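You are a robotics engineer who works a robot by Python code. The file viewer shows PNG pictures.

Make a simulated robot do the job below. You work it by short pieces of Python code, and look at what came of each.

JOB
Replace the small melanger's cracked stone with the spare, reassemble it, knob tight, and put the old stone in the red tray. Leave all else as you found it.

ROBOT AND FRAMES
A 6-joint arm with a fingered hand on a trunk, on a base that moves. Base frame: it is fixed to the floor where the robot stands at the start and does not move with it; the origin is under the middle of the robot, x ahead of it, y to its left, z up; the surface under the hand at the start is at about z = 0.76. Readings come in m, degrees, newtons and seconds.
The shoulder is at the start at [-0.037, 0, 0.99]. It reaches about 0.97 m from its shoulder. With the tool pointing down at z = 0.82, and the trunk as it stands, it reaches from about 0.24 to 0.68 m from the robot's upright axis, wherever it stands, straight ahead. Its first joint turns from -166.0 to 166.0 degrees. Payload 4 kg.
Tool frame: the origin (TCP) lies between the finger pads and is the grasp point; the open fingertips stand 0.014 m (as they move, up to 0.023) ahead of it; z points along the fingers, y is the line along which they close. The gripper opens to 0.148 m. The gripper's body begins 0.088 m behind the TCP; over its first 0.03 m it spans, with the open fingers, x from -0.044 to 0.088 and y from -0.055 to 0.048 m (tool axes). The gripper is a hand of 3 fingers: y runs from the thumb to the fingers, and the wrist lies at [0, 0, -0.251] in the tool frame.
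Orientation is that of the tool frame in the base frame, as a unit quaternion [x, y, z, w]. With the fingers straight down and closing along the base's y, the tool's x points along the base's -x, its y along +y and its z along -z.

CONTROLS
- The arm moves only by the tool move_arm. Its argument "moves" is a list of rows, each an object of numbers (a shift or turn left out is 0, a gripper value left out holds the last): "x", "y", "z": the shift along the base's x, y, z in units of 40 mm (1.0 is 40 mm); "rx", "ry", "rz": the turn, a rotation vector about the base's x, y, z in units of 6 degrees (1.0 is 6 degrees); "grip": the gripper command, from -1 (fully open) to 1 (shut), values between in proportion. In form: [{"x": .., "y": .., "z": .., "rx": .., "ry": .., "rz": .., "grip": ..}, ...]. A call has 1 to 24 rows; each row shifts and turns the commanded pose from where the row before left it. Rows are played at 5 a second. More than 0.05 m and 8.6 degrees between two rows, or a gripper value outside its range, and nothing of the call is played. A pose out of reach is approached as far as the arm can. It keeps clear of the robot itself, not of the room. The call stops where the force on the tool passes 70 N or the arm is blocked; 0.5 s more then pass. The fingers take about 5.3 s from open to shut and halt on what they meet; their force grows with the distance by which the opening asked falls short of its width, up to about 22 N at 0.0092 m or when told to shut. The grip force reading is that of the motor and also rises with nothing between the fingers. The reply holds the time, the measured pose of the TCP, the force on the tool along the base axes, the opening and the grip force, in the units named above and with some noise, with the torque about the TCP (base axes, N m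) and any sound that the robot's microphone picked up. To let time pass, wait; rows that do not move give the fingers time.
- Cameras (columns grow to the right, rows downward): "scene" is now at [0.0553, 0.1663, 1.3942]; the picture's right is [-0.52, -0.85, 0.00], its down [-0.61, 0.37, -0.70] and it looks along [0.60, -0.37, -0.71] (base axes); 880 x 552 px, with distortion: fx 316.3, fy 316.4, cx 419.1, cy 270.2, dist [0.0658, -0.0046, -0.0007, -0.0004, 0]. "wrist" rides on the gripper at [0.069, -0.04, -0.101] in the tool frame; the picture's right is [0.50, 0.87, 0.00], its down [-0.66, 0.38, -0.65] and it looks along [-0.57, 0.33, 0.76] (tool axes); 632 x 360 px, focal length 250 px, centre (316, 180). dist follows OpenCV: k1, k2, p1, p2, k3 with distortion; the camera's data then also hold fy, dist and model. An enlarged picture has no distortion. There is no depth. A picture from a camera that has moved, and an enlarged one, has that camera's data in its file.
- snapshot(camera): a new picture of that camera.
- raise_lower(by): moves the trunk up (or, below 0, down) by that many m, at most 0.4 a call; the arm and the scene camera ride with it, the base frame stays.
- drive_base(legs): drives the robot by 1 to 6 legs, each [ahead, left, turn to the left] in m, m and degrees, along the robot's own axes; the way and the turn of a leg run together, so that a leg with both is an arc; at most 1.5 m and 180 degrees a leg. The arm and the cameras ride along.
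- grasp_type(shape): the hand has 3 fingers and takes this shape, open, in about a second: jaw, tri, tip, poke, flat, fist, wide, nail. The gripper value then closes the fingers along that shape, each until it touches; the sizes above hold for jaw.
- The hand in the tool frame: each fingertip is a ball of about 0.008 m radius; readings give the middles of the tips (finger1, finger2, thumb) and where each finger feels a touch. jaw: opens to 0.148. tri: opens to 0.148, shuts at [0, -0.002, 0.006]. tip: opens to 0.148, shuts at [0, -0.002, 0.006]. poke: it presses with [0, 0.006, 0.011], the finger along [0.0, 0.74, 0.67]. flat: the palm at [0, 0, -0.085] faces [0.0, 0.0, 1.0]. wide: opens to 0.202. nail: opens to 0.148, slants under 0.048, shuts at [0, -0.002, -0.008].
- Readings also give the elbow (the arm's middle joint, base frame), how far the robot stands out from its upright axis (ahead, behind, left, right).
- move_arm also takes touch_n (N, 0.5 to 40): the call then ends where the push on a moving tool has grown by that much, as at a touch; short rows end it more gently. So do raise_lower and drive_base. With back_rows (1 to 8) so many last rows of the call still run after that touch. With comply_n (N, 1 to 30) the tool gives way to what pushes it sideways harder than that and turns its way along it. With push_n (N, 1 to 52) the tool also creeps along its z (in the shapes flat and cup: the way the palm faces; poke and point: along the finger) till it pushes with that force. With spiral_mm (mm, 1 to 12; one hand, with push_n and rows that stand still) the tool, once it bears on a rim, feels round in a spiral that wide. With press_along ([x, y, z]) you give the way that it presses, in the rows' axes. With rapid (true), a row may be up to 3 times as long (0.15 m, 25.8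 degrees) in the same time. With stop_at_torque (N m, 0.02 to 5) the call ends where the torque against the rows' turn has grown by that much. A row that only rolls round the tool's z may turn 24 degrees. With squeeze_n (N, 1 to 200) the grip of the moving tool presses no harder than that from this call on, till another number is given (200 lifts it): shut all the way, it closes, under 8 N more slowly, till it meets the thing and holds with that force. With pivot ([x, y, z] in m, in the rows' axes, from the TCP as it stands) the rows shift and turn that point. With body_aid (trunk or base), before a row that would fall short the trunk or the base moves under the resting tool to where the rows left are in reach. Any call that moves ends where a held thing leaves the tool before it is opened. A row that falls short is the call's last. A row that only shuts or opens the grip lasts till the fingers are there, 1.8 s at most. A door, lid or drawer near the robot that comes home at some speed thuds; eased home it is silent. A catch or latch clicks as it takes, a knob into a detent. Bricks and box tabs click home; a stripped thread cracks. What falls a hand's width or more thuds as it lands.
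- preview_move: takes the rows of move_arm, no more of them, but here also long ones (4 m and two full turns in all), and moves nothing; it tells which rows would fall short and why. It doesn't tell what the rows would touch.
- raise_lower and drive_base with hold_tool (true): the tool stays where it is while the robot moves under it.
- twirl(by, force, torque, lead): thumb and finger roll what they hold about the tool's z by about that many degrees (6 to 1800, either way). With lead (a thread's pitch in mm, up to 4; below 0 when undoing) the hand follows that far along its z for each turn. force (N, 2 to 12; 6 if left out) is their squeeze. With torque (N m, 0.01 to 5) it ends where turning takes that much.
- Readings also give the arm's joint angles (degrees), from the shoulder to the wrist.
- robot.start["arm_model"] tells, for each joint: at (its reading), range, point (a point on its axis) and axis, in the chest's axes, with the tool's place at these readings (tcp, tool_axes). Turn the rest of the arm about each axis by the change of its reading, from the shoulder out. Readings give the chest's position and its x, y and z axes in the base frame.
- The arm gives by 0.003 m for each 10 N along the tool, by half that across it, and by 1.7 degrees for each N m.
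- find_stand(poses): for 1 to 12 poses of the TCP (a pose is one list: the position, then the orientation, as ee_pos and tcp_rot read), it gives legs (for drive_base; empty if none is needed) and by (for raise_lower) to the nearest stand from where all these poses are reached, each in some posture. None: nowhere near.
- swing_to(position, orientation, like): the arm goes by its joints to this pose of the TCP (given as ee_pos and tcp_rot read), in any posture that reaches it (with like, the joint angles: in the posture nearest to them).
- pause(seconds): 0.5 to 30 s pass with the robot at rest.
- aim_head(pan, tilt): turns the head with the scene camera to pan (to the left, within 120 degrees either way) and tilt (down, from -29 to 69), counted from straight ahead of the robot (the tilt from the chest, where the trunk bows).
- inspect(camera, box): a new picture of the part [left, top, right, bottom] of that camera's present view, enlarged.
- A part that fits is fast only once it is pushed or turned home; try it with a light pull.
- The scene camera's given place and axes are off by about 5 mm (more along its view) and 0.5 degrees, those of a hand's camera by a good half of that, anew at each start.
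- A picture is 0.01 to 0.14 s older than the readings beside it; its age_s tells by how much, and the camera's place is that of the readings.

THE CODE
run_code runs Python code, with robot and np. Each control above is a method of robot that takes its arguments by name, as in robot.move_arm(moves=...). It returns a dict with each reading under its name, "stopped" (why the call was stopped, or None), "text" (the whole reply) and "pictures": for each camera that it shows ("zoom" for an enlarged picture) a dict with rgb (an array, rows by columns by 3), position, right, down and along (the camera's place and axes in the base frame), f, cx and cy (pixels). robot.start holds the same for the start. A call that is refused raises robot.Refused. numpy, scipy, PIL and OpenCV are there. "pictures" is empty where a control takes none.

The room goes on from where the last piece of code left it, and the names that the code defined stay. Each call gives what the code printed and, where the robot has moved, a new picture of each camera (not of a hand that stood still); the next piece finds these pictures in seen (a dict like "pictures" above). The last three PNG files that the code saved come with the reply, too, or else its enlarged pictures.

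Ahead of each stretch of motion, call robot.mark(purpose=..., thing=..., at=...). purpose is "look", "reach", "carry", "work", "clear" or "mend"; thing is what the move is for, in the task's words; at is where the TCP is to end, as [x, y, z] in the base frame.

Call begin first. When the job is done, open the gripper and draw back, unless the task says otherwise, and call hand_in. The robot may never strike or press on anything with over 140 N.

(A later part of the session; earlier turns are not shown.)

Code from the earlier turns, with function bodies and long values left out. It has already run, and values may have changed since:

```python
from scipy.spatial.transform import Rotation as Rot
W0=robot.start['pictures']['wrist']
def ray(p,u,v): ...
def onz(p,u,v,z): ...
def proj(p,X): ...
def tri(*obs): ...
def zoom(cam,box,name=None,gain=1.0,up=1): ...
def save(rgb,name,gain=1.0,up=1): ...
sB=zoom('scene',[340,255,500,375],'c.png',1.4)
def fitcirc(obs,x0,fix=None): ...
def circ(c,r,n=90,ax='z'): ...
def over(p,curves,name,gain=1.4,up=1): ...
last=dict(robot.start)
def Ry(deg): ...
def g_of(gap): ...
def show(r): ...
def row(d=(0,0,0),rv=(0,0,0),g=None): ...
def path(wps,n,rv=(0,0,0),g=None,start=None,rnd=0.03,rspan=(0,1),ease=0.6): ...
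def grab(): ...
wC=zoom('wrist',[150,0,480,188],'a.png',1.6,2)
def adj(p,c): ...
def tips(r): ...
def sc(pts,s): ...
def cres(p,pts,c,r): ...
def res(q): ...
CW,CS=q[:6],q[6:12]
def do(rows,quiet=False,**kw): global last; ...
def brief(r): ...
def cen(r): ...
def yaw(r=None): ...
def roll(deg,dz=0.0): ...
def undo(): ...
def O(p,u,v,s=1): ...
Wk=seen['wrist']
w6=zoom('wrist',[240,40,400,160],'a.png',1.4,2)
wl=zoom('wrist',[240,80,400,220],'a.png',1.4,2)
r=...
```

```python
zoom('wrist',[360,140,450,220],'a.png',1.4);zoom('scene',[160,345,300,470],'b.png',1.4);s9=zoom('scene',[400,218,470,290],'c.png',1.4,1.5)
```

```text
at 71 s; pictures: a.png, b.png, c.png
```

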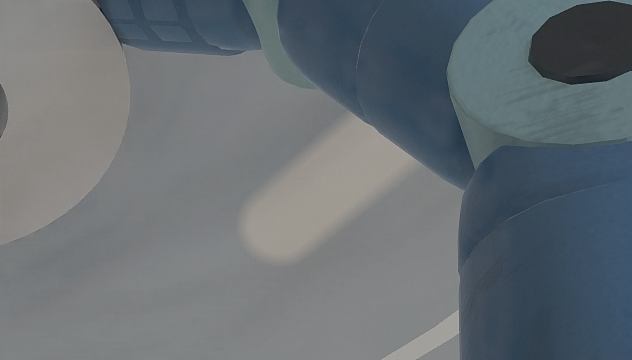

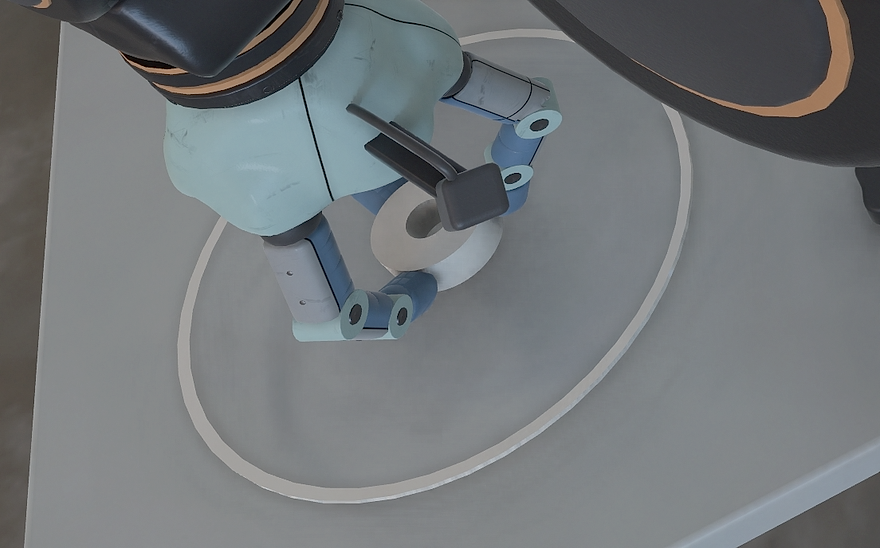

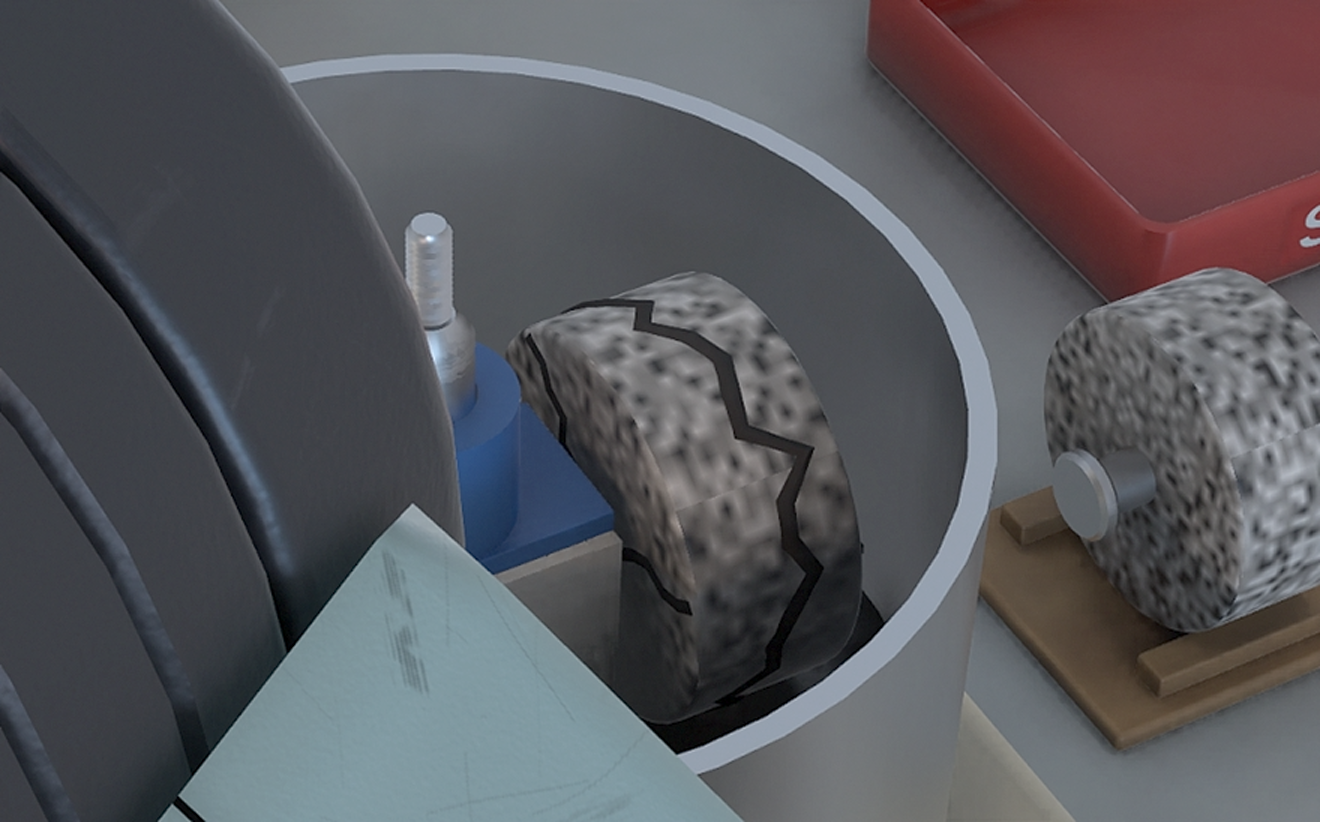

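```python
r=do([row((0,0,-0.004))]*3+[row((0,0,-0.002))]*8,touch_n=4)
LIDpose=np.array(last['ee_pos'])
if r['stopped']:
    robot.mark(purpose='clear',thing='lid',at=list(LIDpose))
    r=do([row(g=g_of(0.06))]); wl2=zoom('wrist',[240,80,400,220])
    robot.mark(purpose='reach',thing='blue clamp',at=[0.4675,-0.0735,1.02])
    r=do(path([[0.46,0.33,1.03],[0.4675,-0.0735,1.07],[0.4675,-0.0735,1.02]],22,(0,0,-30),g=g_of(0.05),rnd=0.1,rspan=(0.15,0.9)))
    W8,S8=grab();r8=last
    w8=zoom('wrist',[180,0,450,150],'a.png',1.6,2)
    s8=zoom('scene',[355,210,475,300],'b.png',1.6,1.5)
```

```text
clock: 74.1 | ee_pos: [0.4578, 0.3306, 0.7798] | tcp_rot: [0.0, 1.0, 0.001, -0.001] | force: [0.4, -0.9, -0.3] | ft_torque: [-0.02, 0.02, 0.0] | finger_gap: 0.0408 | grasp_force: 22.2 | fingertips: [[0.0227, 0.0131, 0.005], [-0.023, 0.0145, 0.0049], [-0.0002, -0.0257, 0.0043]] | touch: [[0.0179, 0.0119, 0.005], [-0.0204, 0.011, 0.0048], [0.0, -0.0211, 0.0052]] | joint angles: [-34.5, 37.9, 0.0, 80.9, -8.2, 51.9, -51.0] | joints allow a turn about the tool's z of: [220.0, -120.0] | stopped in row 11: the force on the tool changed by as much as was asked; the commanded pose now lies on the row's line, as far along as the tool got | stopped: stopped in row 11: the force on the tool changed by as much as was asked; the commanded pose now lies on the row's line, as far along as the tool got
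clock: 75.5 | ee_pos: [0.4589, 0.3297, 0.7788] | tcp_rot: [-0.001, 1.0, 0.001, 0.0] | force: [-0.3, -1.3, 0.4] | mean force: [0.25, 0.03, 0.33] | ft_torque: [0.0, -0.02, 0.04] | finger_gap: 0.0606 | grasp_force: 0.1 | fingertips: [[0.0332, 0.0193, 0.0065], [-0.033, 0.0193, 0.0051], [0.0001, -0.0382, 0.006]] | joint angles: [-34.6, 37.9, 0.0, 81.0, -8.3, 51.9, -50.9] | joints allow a turn about the tool's z of: [220.0, -120.0] | stopped: None
clock: 80.2 | ee_pos: [0.4681, -0.0749, 1.0196] | tcp_rot: [0.26, 0.966, -0.001, 0.0] | force: [-0.3, -0.8, -0.1] | ft_torque: [0.01, 0.03, -0.02] | finger_gap: 0.0505 | grasp_force: 0.1 | fingertips: [[0.0288, 0.0171, 0.0057], [-0.0292, 0.017, 0.0066], [0.0006, -0.0327, 0.0058]] | joint angles: [9.6, 9.2, 0.0, 85.0, 1.9, 74.3, -69.8] | joints allow a turn about the tool's z of: [240.0, -100.0] | stopped: None
at 80 s; pictures: scene, wrist, a.png, b.png
```

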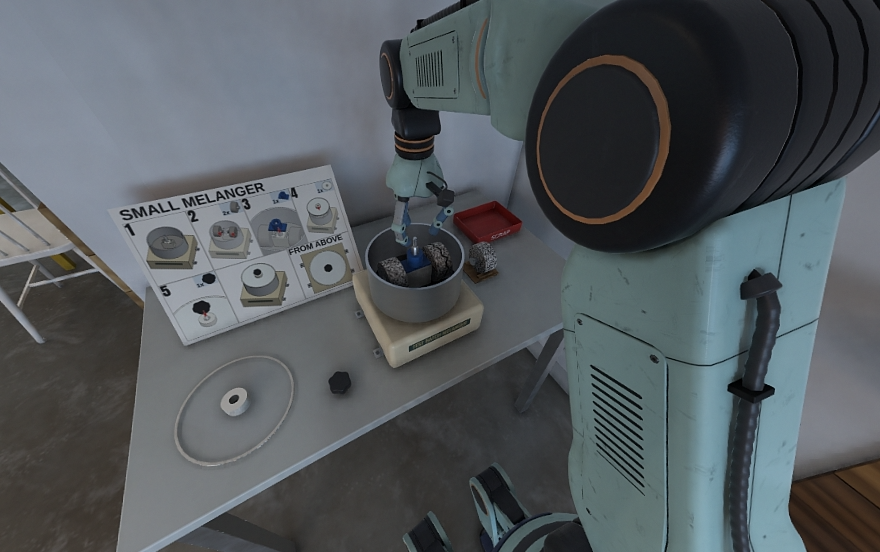

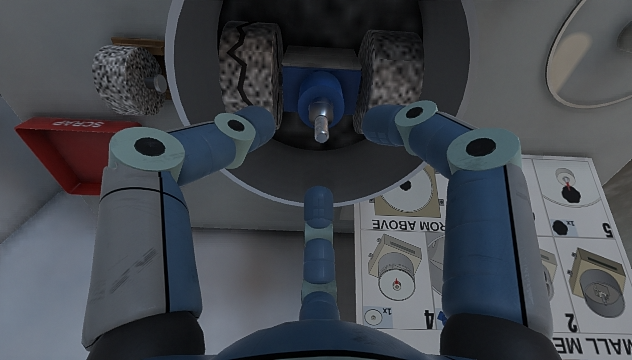

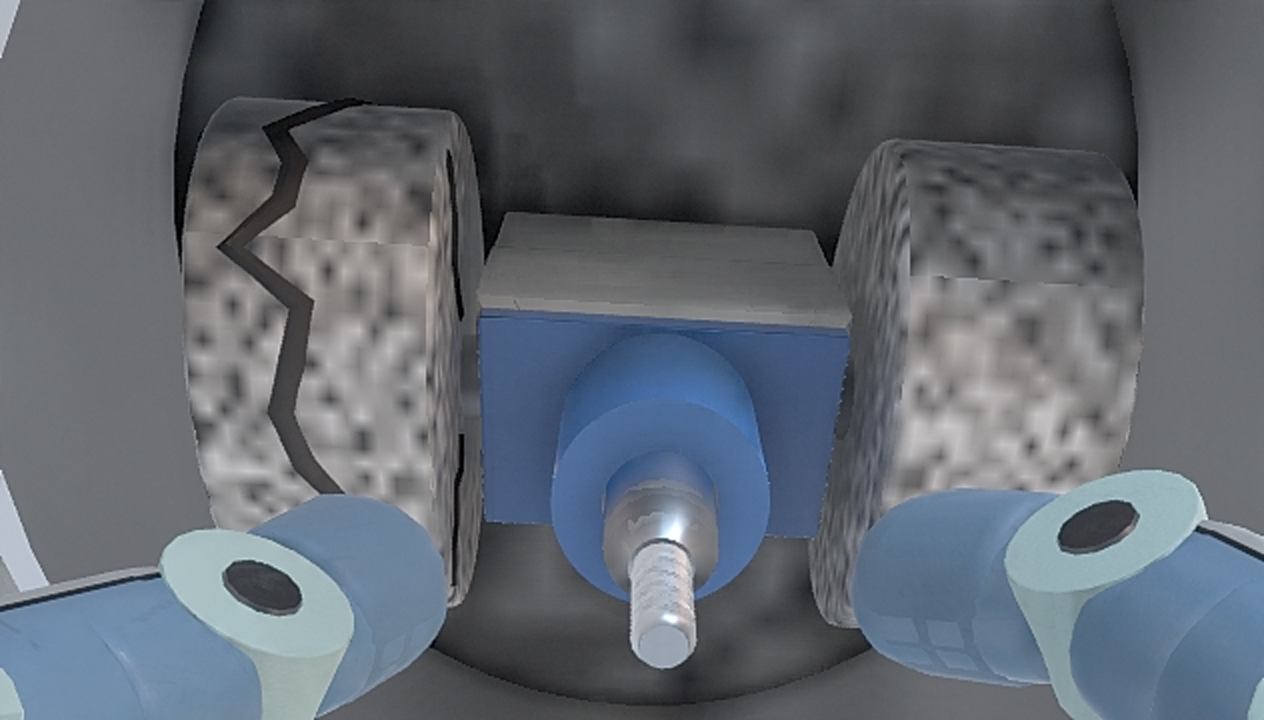

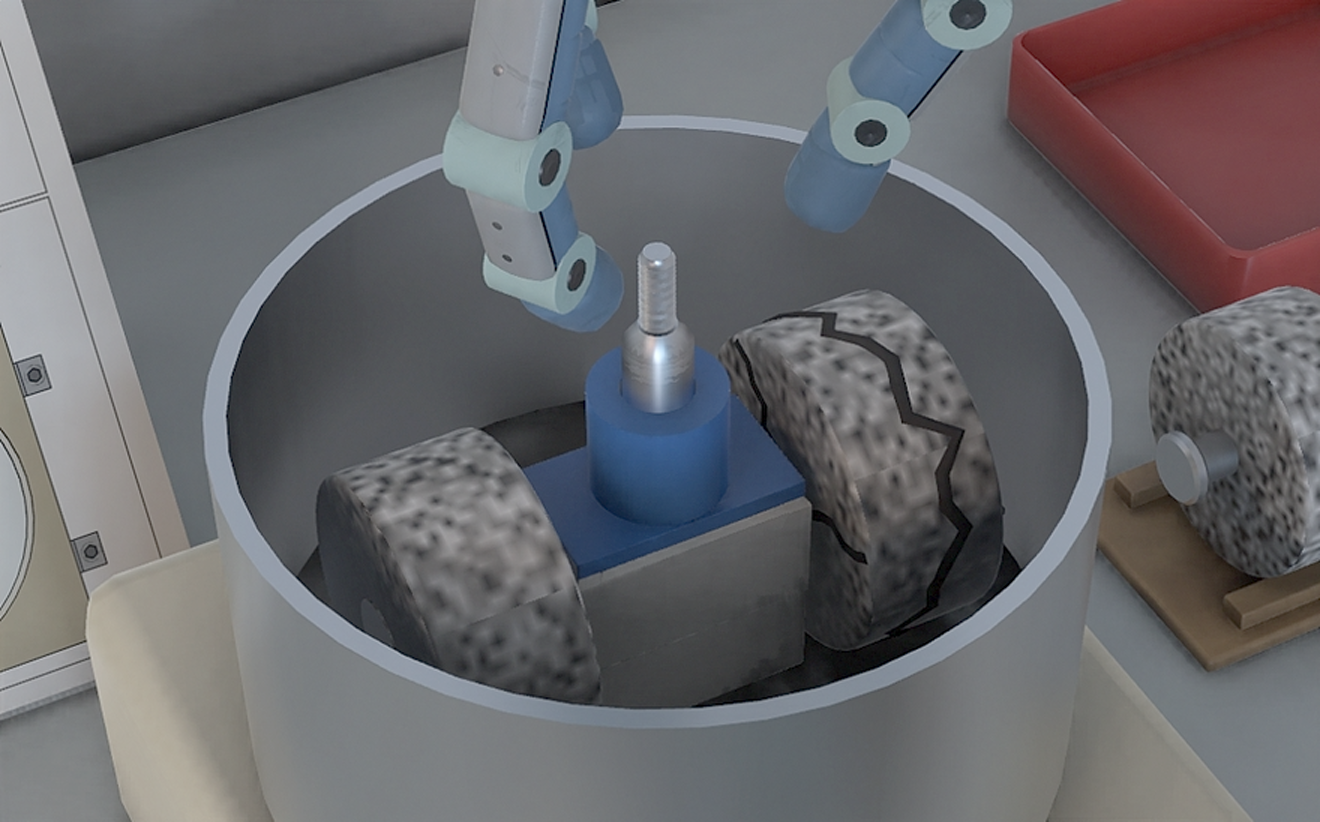

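```python
w8b=zoom('wrist',[70,20,200,130],'a.png',1.6,2);w8c=zoom('wrist',[0,100,170,215],'b.png',1.6,2)
PT={
'apex':[(s8,964,430,1.5),(w8,218,246,2),(wC,965,264,2),(s9,815,447,1.5)],
'stud':[(s8,657,251,1.5),(w8,662,645,2),(w6,617,489,2),(wl,627,542,2)],
'blk_top_nr':[(s8,812,502,1.5),(w8,478,307,2),(wC,787,275,2)],
'blk_bot_nr':[(s8,803,663,1.5),(w8,506,212,2)],
'blk_top_nl':[(w8,854,326,2),(w6,859,259,2)],
'blk_top_fr':[(w6,371,239,2),(wC,724,120,2)],
'blk_bot_nl':[(w8,812,231,2),(w6,816,149,2),(wl,830,27,2)],
'zigA':[(s8,822,333,1.5),(w6,268,162,2),(wC,835,157,2),(wl,229,107,2)],
'zigB':[(s8,836,315,1.5),(w6,186,167,2),(wC,860,93,2),(wl,134,113,2)],
'v':[(s8,903,423,1.5),(w8,313,302,2),(wC,897,277,2)],
'gseam_in':[(s8,561,590,1.5),(w8,910,276,2)],
'gseam_out':[(s8,431,637,1.5),(w8,1142,287,2)],
'plate_nr':[(s8,806,484,1.5),(w8,480,316,2),(wC,781,287,2),(w6,497,33,2)],
'plate_fr':[(w8,485,522,2),(wC,719,135,2),(w6,376,254,2)],
}
for k,v in PT.items():
    X,e=tri(*[O(*o) for o in v]);print(k,X,np.round(np.array(e)*1000,1))
print('rim in',fitcirc([(adj(s8,CS),sc([(227,415),(1089,415),(660,129),(660,708)],1.5))],[.467,-.073,.96,.094],{0:0.4676}))
print('rim out',fitcirc([(adj(s8,CS),sc([(203,415),(1112,415),(660,115),(660,727)],1.5))],[.467,-.073,.96,.094],{0:0.4676}))
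print('boss top',fitcirc([(adj(s8,CS),sc([(585,390),(731,390),(658,436)],1.5)),(adj(w8,CW),sc([(551,500),(770,500),(660,399)],2))],[.467,-.073,.96,.016]))
print('boss bot',fitcirc([(adj(s8,CS),sc([(591,480),(727,480),(658,526)],1.5)),(adj(w8,CW),sc([(660,332),(595,358),(725,358)],2))],[.467,-.073,.93,.016]))
print('floor',fitcirc([(adj(w8,CW),sc([(175,160),(204,0),(1114,0),(1138,160),(660,704),(440,655)],2))],[.467,-.073,.87,.094],{3:0.094}))
```

```text
apex [ 0.4377 -0.1357  0.9408] [0.3 1.  0.6 0.6]
stud [ 0.4684 -0.0732  0.9982] [0.2 0.7 0.7 0.1]
blk_top_nr [ 0.4494 -0.1018  0.9261] [1.2 1.6 0.7]
blk_bot_nr [ 0.4499 -0.1022  0.8692] [0.2 0.2]
blk_top_nl [ 0.4513 -0.0433  0.9311] [1.2 1.2]
blk_top_fr [ 0.4834 -0.1032  0.9269] [0.3 0.3]
blk_bot_nl [ 0.4526 -0.0421  0.8699] [0.6 0.5 0.5]
zigA [ 0.4724 -0.119   0.9513] [0.2 0.1 0.4 0.3]
zigB [ 0.4792 -0.1274  0.9484] [0.4 0.3 0.8 0.9]
v [ 0.4439 -0.1223  0.945 ] [0.8 1.1 0.7]
gseam_in [ 0.4448 -0.0352  0.935 ] [0.9 0.9]
gseam_out [ 0.4444 -0.0025  0.9391] [0. 0.]
plate_nr [ 0.4497 -0.1003  0.9322] [1.  1.  0.9 0.5]
plate_fr [ 0.4828 -0.102   0.9346] [0.7 1.  0.9]
rim in (array([ 0.4676, -0.0727,  0.9594,  0.0945]), np.float64(0.00042413079960267053))
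rim out (array([ 0.4676, -0.0726,  0.9597,  0.0997]), np.float64(0.0003423452319841064))
boss top (array([ 0.4693, -0.0733,  0.9586,  0.0161]), np.float64(0.0004794413608072805))
boss bot (array([ 0.4687, -0.0731,  0.9308,  0.0155]), np.float64(0.00026080389975865516))
floor (array([ 0.4679, -0.0729,  0.8742,  0.094 ]), np.float64(0.0006259784002815988))
at 80 s; pictures: a.png, b.png
```

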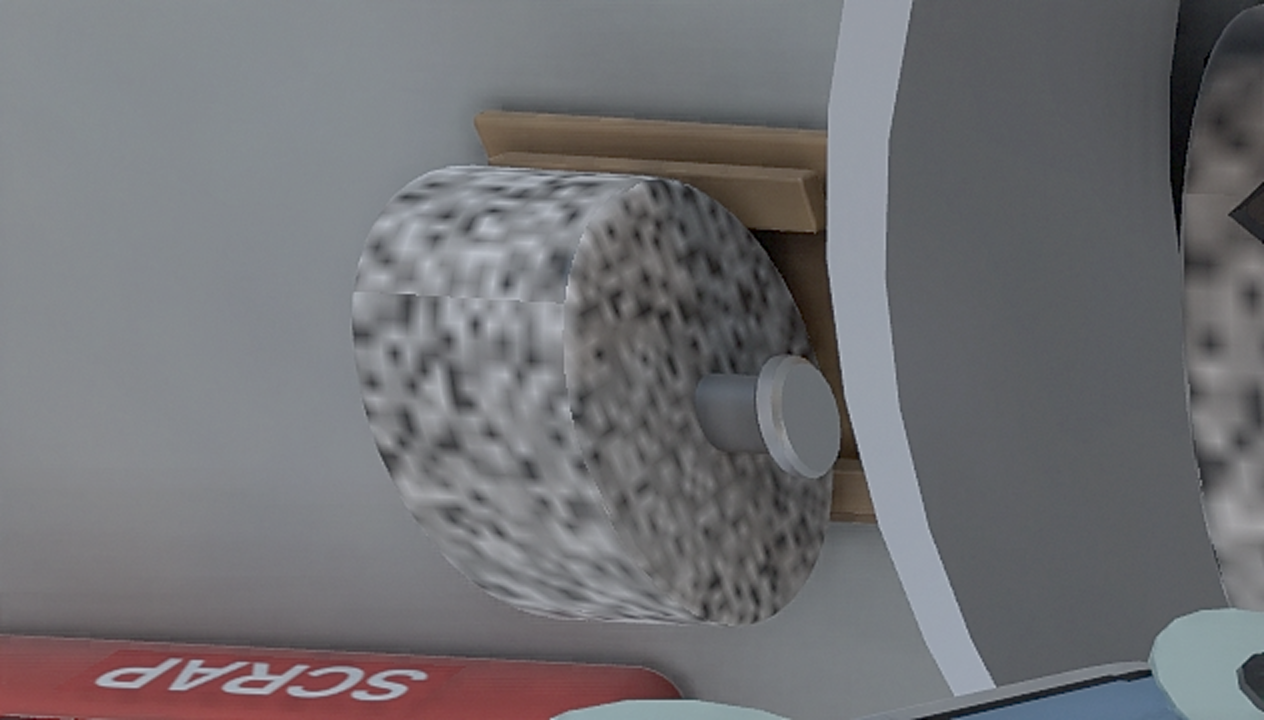

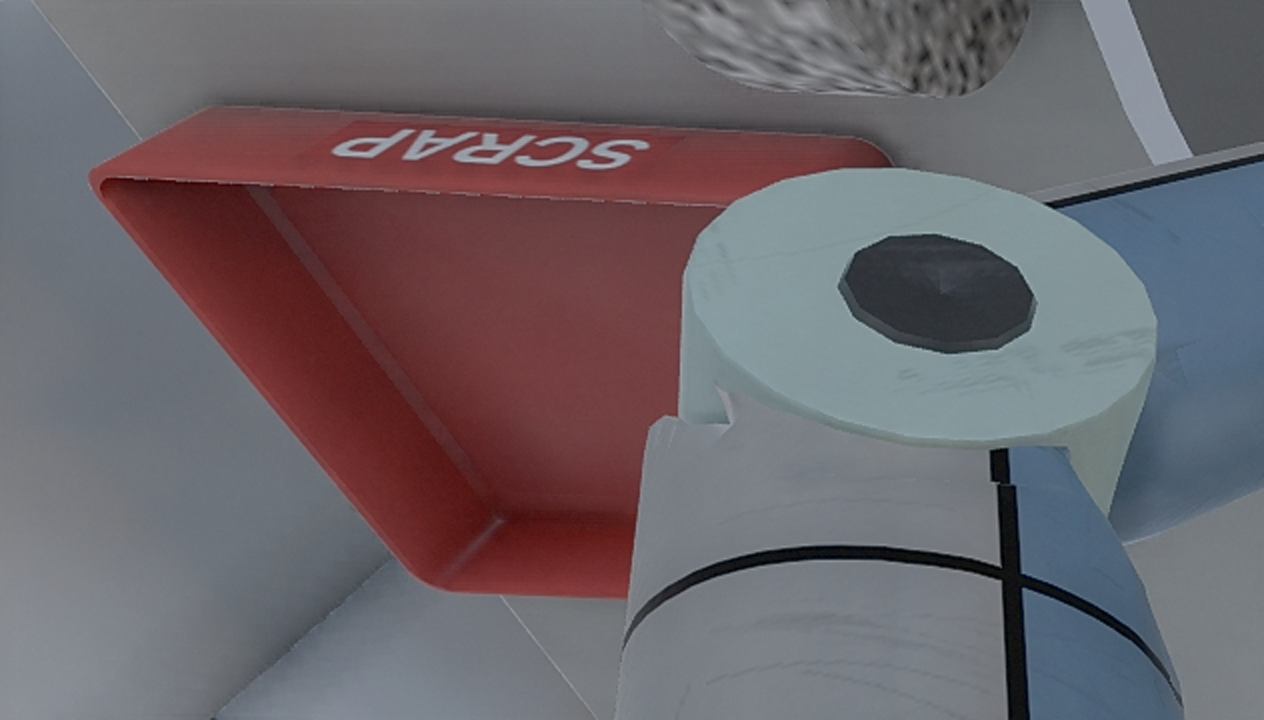

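```python
robot.mark(purpose='reach',thing='blue clamp',at=[0.468,-0.0733,0.9565])
r=do(path([[0.468,-0.0733,0.9565]],7,g=g_of(0.042),start=[0.4681,-0.0745,1.02]))
wc0=zoom('wrist',[200,0,440,200])
r=do([row(g=g_of(0.018)),row(),row()]);print(cen(last))
wc=zoom('wrist',[200,40,440,220],'a.png',1.4,2);W9,S9=grab();r9=last
sc9=zoom('scene',[355,200,475,290],'b.png',1.6,1.5)
```

```text
clock: 82.0 | ee_pos: [0.469, -0.073, 0.9562] | tcp_rot: [0.26, 0.966, -0.001, 0.001] | force: [-0.2, -0.7, -0.6] | ft_torque: [0.03, 0.02, -0.01] | finger_gap: 0.0412 | grasp_force: 0.1 | fingertips: [[0.0251, 0.014, 0.0058], [-0.0245, 0.0137, 0.006], [0.0, -0.029, 0.0059]] | touch: [-, -, [-0.0044, -0.0362, 0.0082]] | joint angles: [9.1, 11.6, 0.0, 92.1, 1.9, 64.8, -69.6] | joints allow a turn about the tool's z of: [240.0, -100.0] | stopped: None
clock: 83.3 | ee_pos: [0.4687, -0.0732, 0.9563] | tcp_rot: [0.259, 0.966, -0.001, 0.0] | force: [0.3, -0.7, 0.3] | mean force: [-0.31, 0.18, -0.01] | ft_torque: [-0.01, 0.01, 0.05] | finger_gap: 0.0314 | grasp_force: 22.0 | fingertips: [[0.0178, 0.0102, 0.0038], [-0.0177, 0.0103, 0.0039], [-0.0002, -0.0204, 0.0054]] | touch: [[0.0133, 0.0081, 0.005], [-0.0139, 0.0076, 0.0045], [0.0017, -0.0164, 0.0033]] | joint angles: [9.2, 11.6, 0.0, 92.1, 1.9, 64.8, -69.6] | joints allow a turn about the tool's z of: [240.0, -100.0] | stopped: None
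(array([ 0.4687, -0.0731,  0.9563]), array([ 0.    ,  0.0001, -0.    ]), np.float64(0.020465133762620248))
at 83 s; pictures: scene, wrist, a.png, b.png
```

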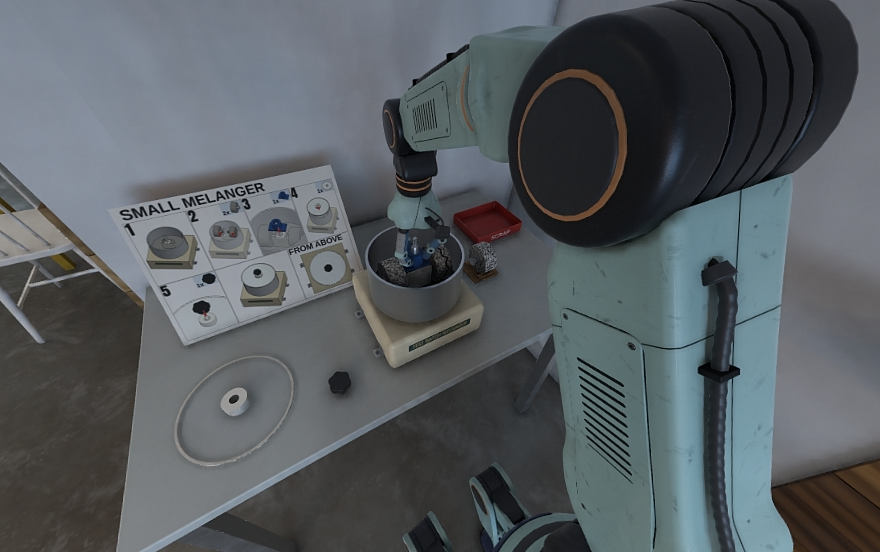

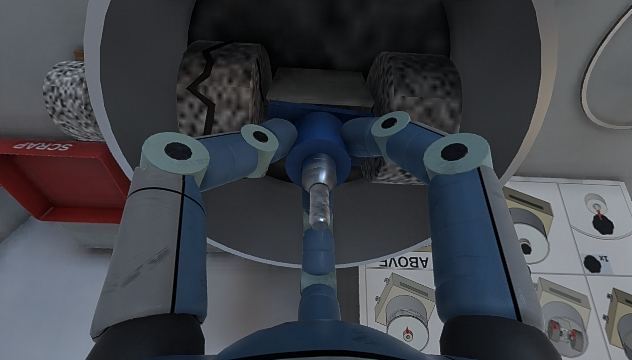

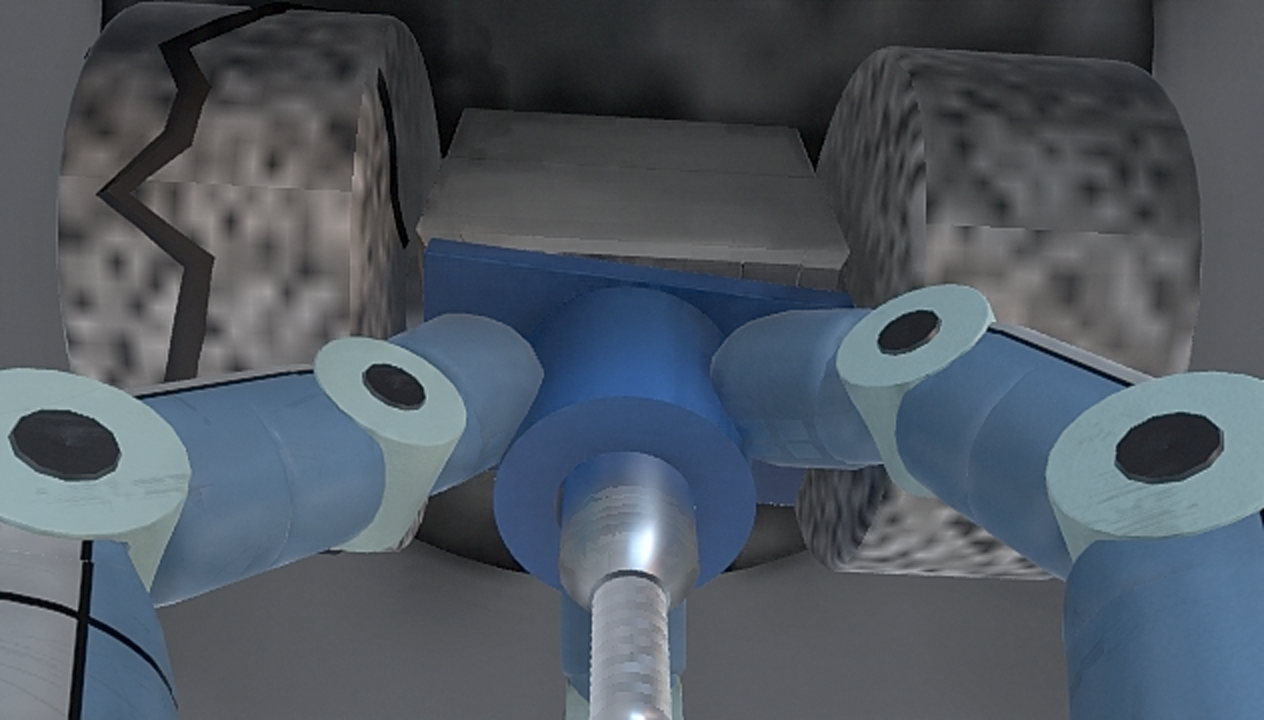

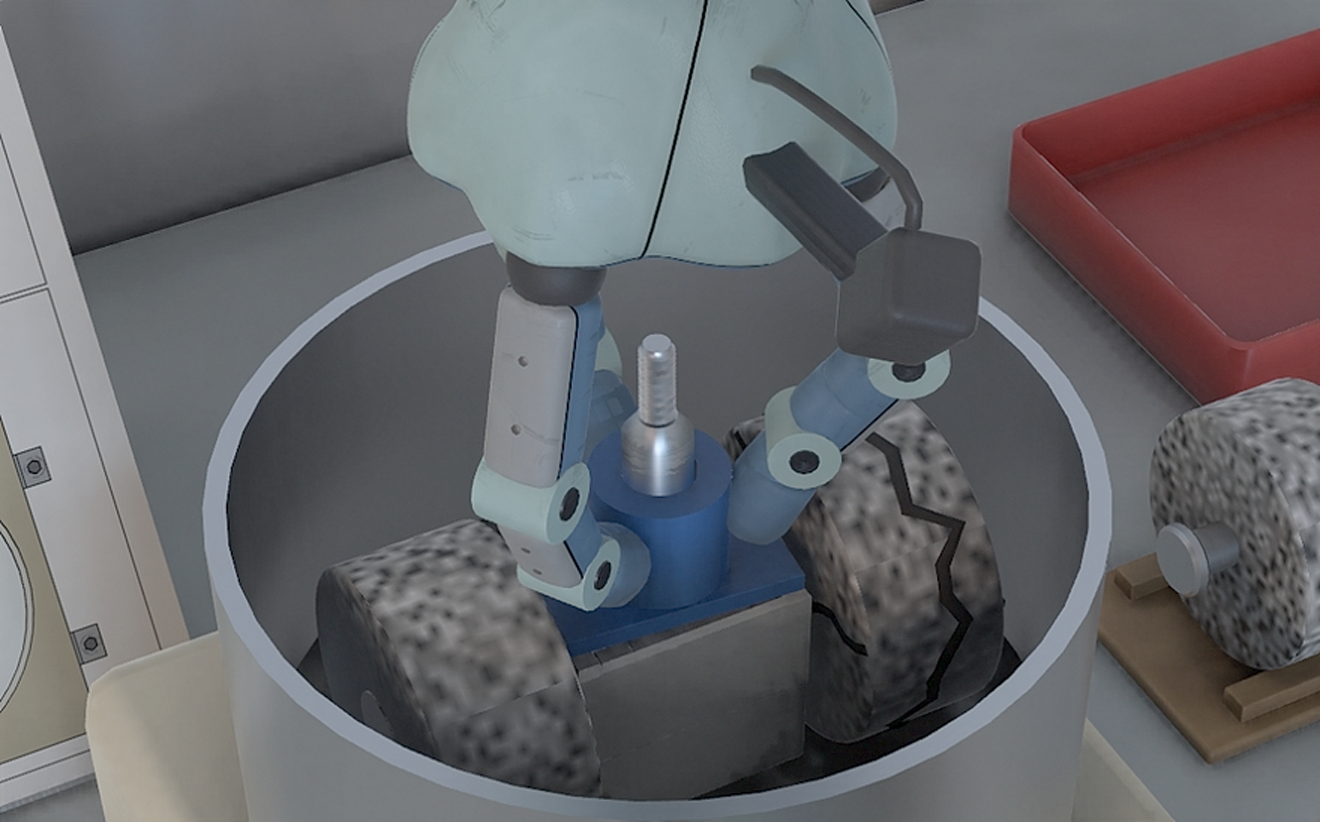

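```python
CLhome=np.array(last['ee_pos'])
robot.mark(purpose='carry',thing='blue clamp',at=[0.52,0.145,0.787])
r=do([row((0,0,0.004)),row((0,0,0.008)),row((0,0,0.012))],touch_n=10)
if not r['stopped']:
    r=do(path([[0.4685,-0.0732,1.10],[0.52,0.145,1.06],[0.52,0.145,0.80]],22,rnd=0.08))
    r=do([row((0,0,-0.004))]*2+[row((0,0,-0.002))]*7,touch_n=3)
    CLpose=np.array(last['ee_pos'])
    wc2=zoom('wrist',[200,40,440,220],'a.png',1.4,2)
```

```text
clock: 84.7 | ee_pos: [0.4681, -0.0728, 0.9803] | tcp_rot: [0.26, 0.966, -0.001, 0.001] | force: [-1.0, 0.1, -1.1] | ft_torque: [0.0, 0.0, -0.01] | finger_gap: 0.0315 | grasp_force: 22.1 | fingertips: [[0.0178, 0.0102, 0.0038], [-0.0177, 0.0103, 0.0039], [-0.0004, -0.0213, 0.0036]] | touch: [[0.0131, 0.0087, 0.0038], [-0.0141, 0.0073, 0.0035], [0.0005, -0.0164, 0.0037]] | joint angles: [9.2, 10.4, 0.0, 89.9, 1.8, 68.1, -69.6] | joints allow a turn about the tool's z of: [240.0, -100.0] | stopped: None
clock: 89.5 | ee_pos: [0.5202, 0.1453, 0.8015] | tcp_rot: [0.26, 0.966, -0.001, 0.0] | force: [-0.7, 0.4, -1.2] | ft_torque: [-0.02, -0.01, 0.03] | finger_gap: 0.0309 | grasp_force: 22.2 | fingertips: [[0.018, 0.0097, 0.0048], [-0.0171, 0.0091, 0.005], [-0.0007, -0.0208, 0.0049]] | touch: [[0.0146, 0.0083, 0.0045], [-0.0133, 0.0063, 0.0055], [0.0011, -0.0161, 0.0031]] | joint angles: [-15.3, 31.7, 0.0, 86.0, -4.1, 51.3, -42.3] | joints allow a turn about the tool's z of: [210.0, -130.0] | stopped: None
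clock: 91.0 | ee_pos: [0.5198, 0.1452, 0.7916] | tcp_rot: [0.26, 0.966, -0.001, 0.001] | force: [1.1, -0.1, 1.4] | ft_torque: [-0.04, 0.03, 0.04] | finger_gap: 0.0308 | grasp_force: 22.4 | fingertips: [[0.0186, 0.0089, 0.0057], [-0.0163, 0.0096, 0.0037], [-0.0007, -0.0208, 0.0049]] | touch: [[0.0136, 0.0078, 0.0049], [-0.0144, 0.0062, 0.0036], [0.0007, -0.0162, 0.0042]] | joint angles: [-15.3, 32.6, 0.0, 86.2, -4.2, 50.1, -42.2] | joints allow a turn about the tool's z of: [210.0, -130.0] | stopped in row 5: the force on the tool changed by as much as was asked; the commanded pose now lies on the row's line, as far along as the tool got | stopped: stopped in row 5: the force on the tool changed by as much as was asked; the commanded pose now lies on the row's line, as far along as the tool got
at 91 s; pictures: scene, wrist, a.png
```

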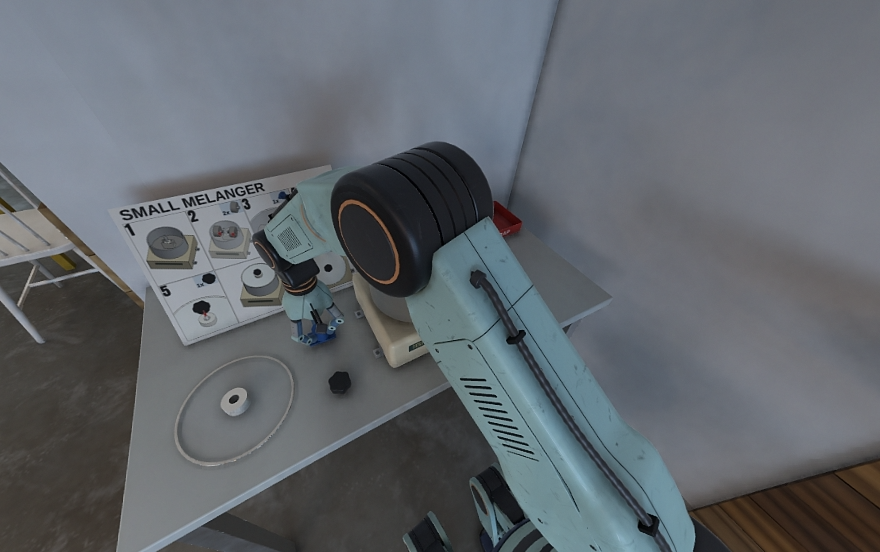

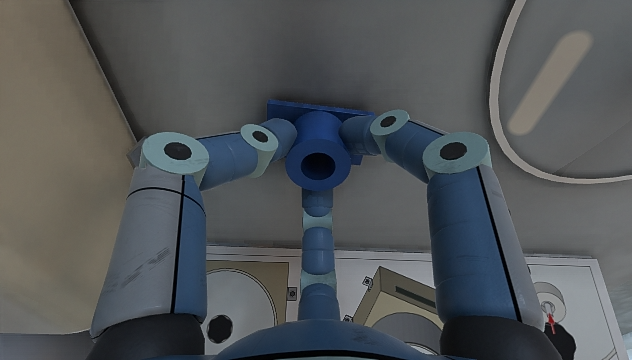

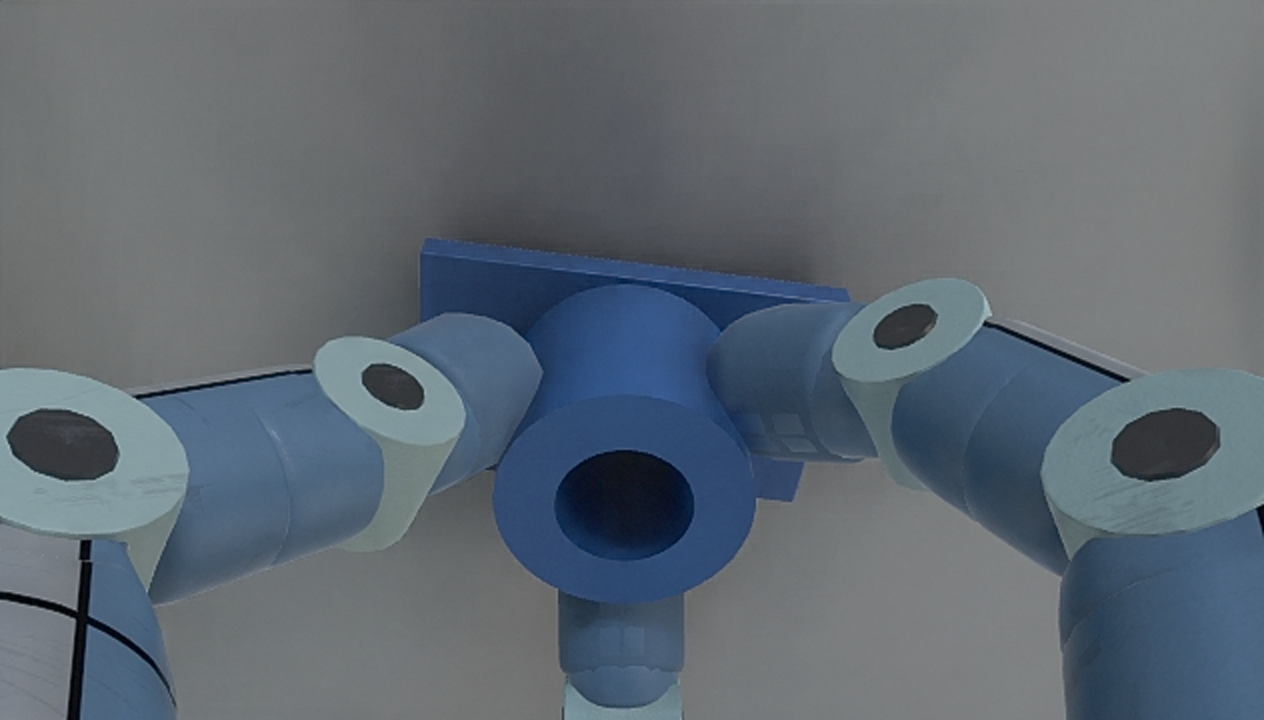

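```python
sc10=zoom('scene',[285,310,350,360],'a.png',1.6,1.5)
for z in (0.76,0.765,0.77): print(onz(*O(wc2,427,238,2),z),onz(*O(wc2,847,289,2),z),onz(*O(wc2,421,253,2),z+.004),onz(*O(wc2,794,501,2),z+.004))
print(fitcirc([(adj(wc2,CW),sc([(492,500),(755,500),(624,395),(624,603)],2))],[.52,.145,.79,.016],{3:0.016}))
print(fitcirc([(adj(wc,CW),sc([(494,500),(756,500),(625,397)],2))],[.467,-.07,.96,.016],{3:0.016}))
```

```text
[0.5021 0.118  0.76  ] [0.5092 0.1761 0.76  ] [0.5024 0.1178 0.764 ] [0.5436 0.1722 0.764 ]
[0.4999 0.119  0.765 ] [0.5069 0.1749 0.765 ] [0.5002 0.1188 0.769 ] [0.5398 0.1711 0.769 ]
[0.4978 0.12   0.77  ] [0.5045 0.1737 0.77  ] [0.498  0.1198 0.774 ] [0.536 0.17  0.774]
(array([0.5215, 0.1447, 0.7944, 0.016 ]), np.float64(3.827342391052313e-05))
(array([ 0.4687, -0.0729,  0.9607,  0.016 ]), np.float64(3.0659995375881266e-11))
at 91 s; pictures: a.png
```

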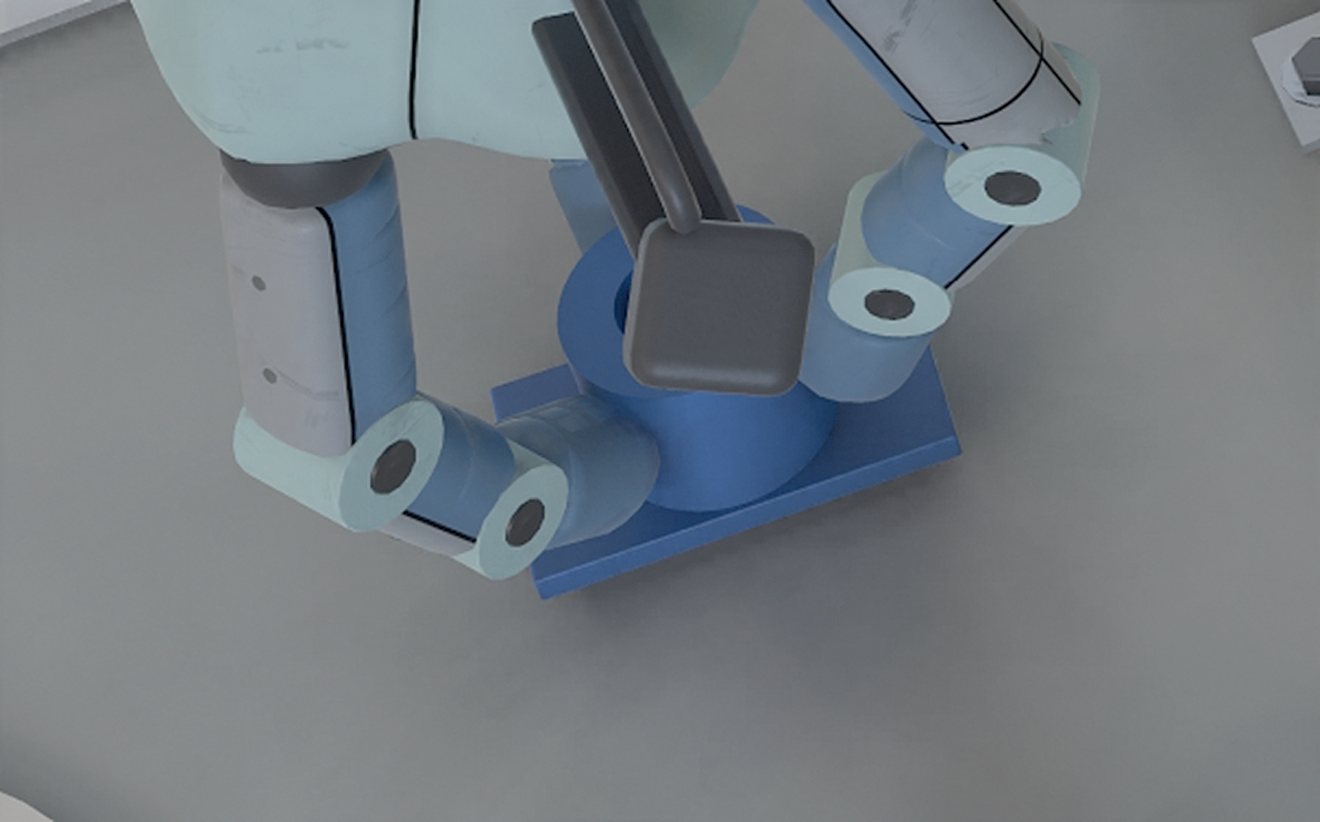

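```python
print(tri(O(sc10,961,453,1.5),O(wc2,427,238,2)),tri(O(sc10,542,599,1.5),O(wc2,847,289,2)),tri(O(sc10,491,388,1.5),O(wc2,794,501,2)))
for z in (0.76,0.765): print(onz(*O(sc10,961,453,1.5),z),onz(*O(sc10,542,599,1.5),z))
zoom('scene',[274,188,294,203],'a.png',1.8,1)
```

```text
(array([0.5018, 0.1188, 0.7595]), [0.000921672504594397, 0.0009216725045944052]) (array([0.5112, 0.1771, 0.7561]), [9.684516114920418e-05, 9.684516114932023e-05]) (array([0.5448, 0.1726, 0.7616]), [0.0004938472308786602, 0.000493847230878637])
[0.5009 0.1196 0.76  ] [0.5085 0.1771 0.76  ]
[0.4974 0.12   0.765 ] [0.5049 0.1771 0.765 ]
at 91 s; pictures: a.png
```

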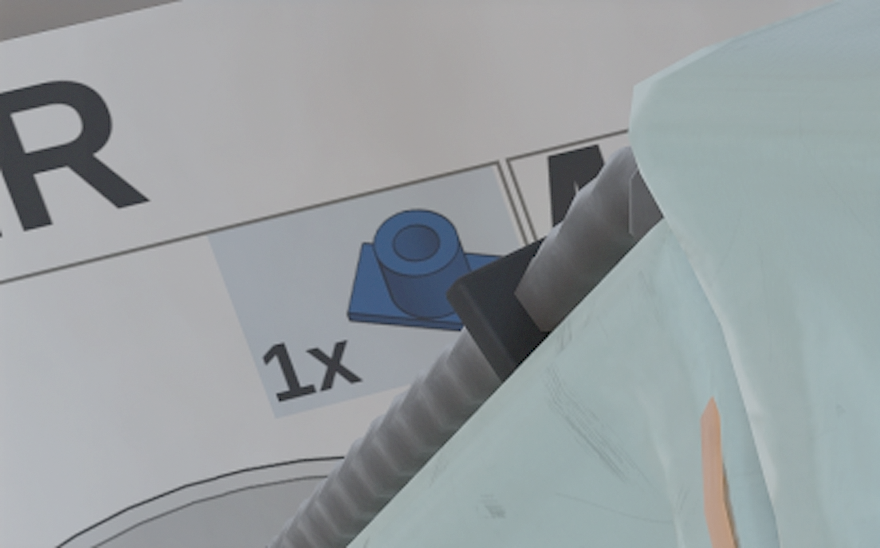

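```python
Wt=adj(W0,CW);Rr=Rot.from_quat(robot.start['tcp_rot']);
for k in ('right','down','along'): Wt[k]=Rr.inv().apply(Wt[k])
Wt['position']=Rr.inv().apply(Wt['position']-np.array(robot.start['ee_pos']));print(Wt['position'])
FJ=[]
for r_,a,b in [(0.082,(115,144),(130,79)),(0.0458,(123,145),(211,115)),(0.040,(133,144),(222,119)),(0.0327,(149,146),(236,125)),(0.0247,(172,150),(254,132)),(0.0204,(178,151),(261,137))]:
    out=[]
    for uv,w in((a,0.0105),(b,0.0095)):
        o,d=ray(Wt,*uv);X=o+d*(w-o[0])/d[0];out+=[-X[1],X[2]]
    FJ.append([r_]+out);print(np.array(FJ[-1]),np.hypot(out[0]-out[2],out[1]-out[3]),np.hypot(out[2]-r_,out[3]-0.006))
FJ=np.array(FJ)[::-1]
def stone(c,ax,R=0.04,T=0.036):
    c=np.array(c);ax=np.array(ax,float);ax/=np.linalg.norm(ax)
    return [circ(c+ax*T/2,R,ax=ax),circ(c-ax*T/2,R,ax=ax),circ(c+ax*(T/2+0.019),0.0105,ax=ax)]
a=np.radians(-2.3);MY=np.array([-np.sin(a),np.cos(a),0]);MX=np.array([np.cos(a),np.sin(a),0]);C0=np.array([0.4682,-0.0732,0])
cs=stone(C0-MY*0.053+[0,0,0.911],MY)+stone(C0+MY*0.053+[0,0,0.911],-MY)
over(adj(w8,CW),cs,'a.png',1.6,2);over(adj(s8,CS),cs+stone([0.509,-0.309,0.804],MY),'b.png',1.6,1.5);over(adj(w8b,CW),stone([0.509,-0.309,0.804],MY),'c.png',1.6,2)
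```

```text
[ 0.0647 -0.0393 -0.1016]
[ 0.082   0.0655 -0.0488  0.0778 -0.0179] 0.0332056431414927 0.02430871650461032
[ 0.0458  0.0641 -0.0481  0.0516 -0.0171] 0.033502259582222985 0.023769111820972143
[ 0.04    0.0626 -0.0465  0.0477 -0.0164] 0.033628101857341754 0.023665801443337478
[ 0.0327  0.0595 -0.045   0.0424 -0.016 ] 0.033644387834330845 0.02409366716877741
[ 0.0247  0.0544 -0.0432  0.0354 -0.0151] 0.03389449658124911 0.023675725432803028
[ 0.0204  0.053  -0.0426  0.0323 -0.0163] 0.03357618203487464 0.02522035743291196
at 91 s; pictures: a.png, b.png, c.png
```

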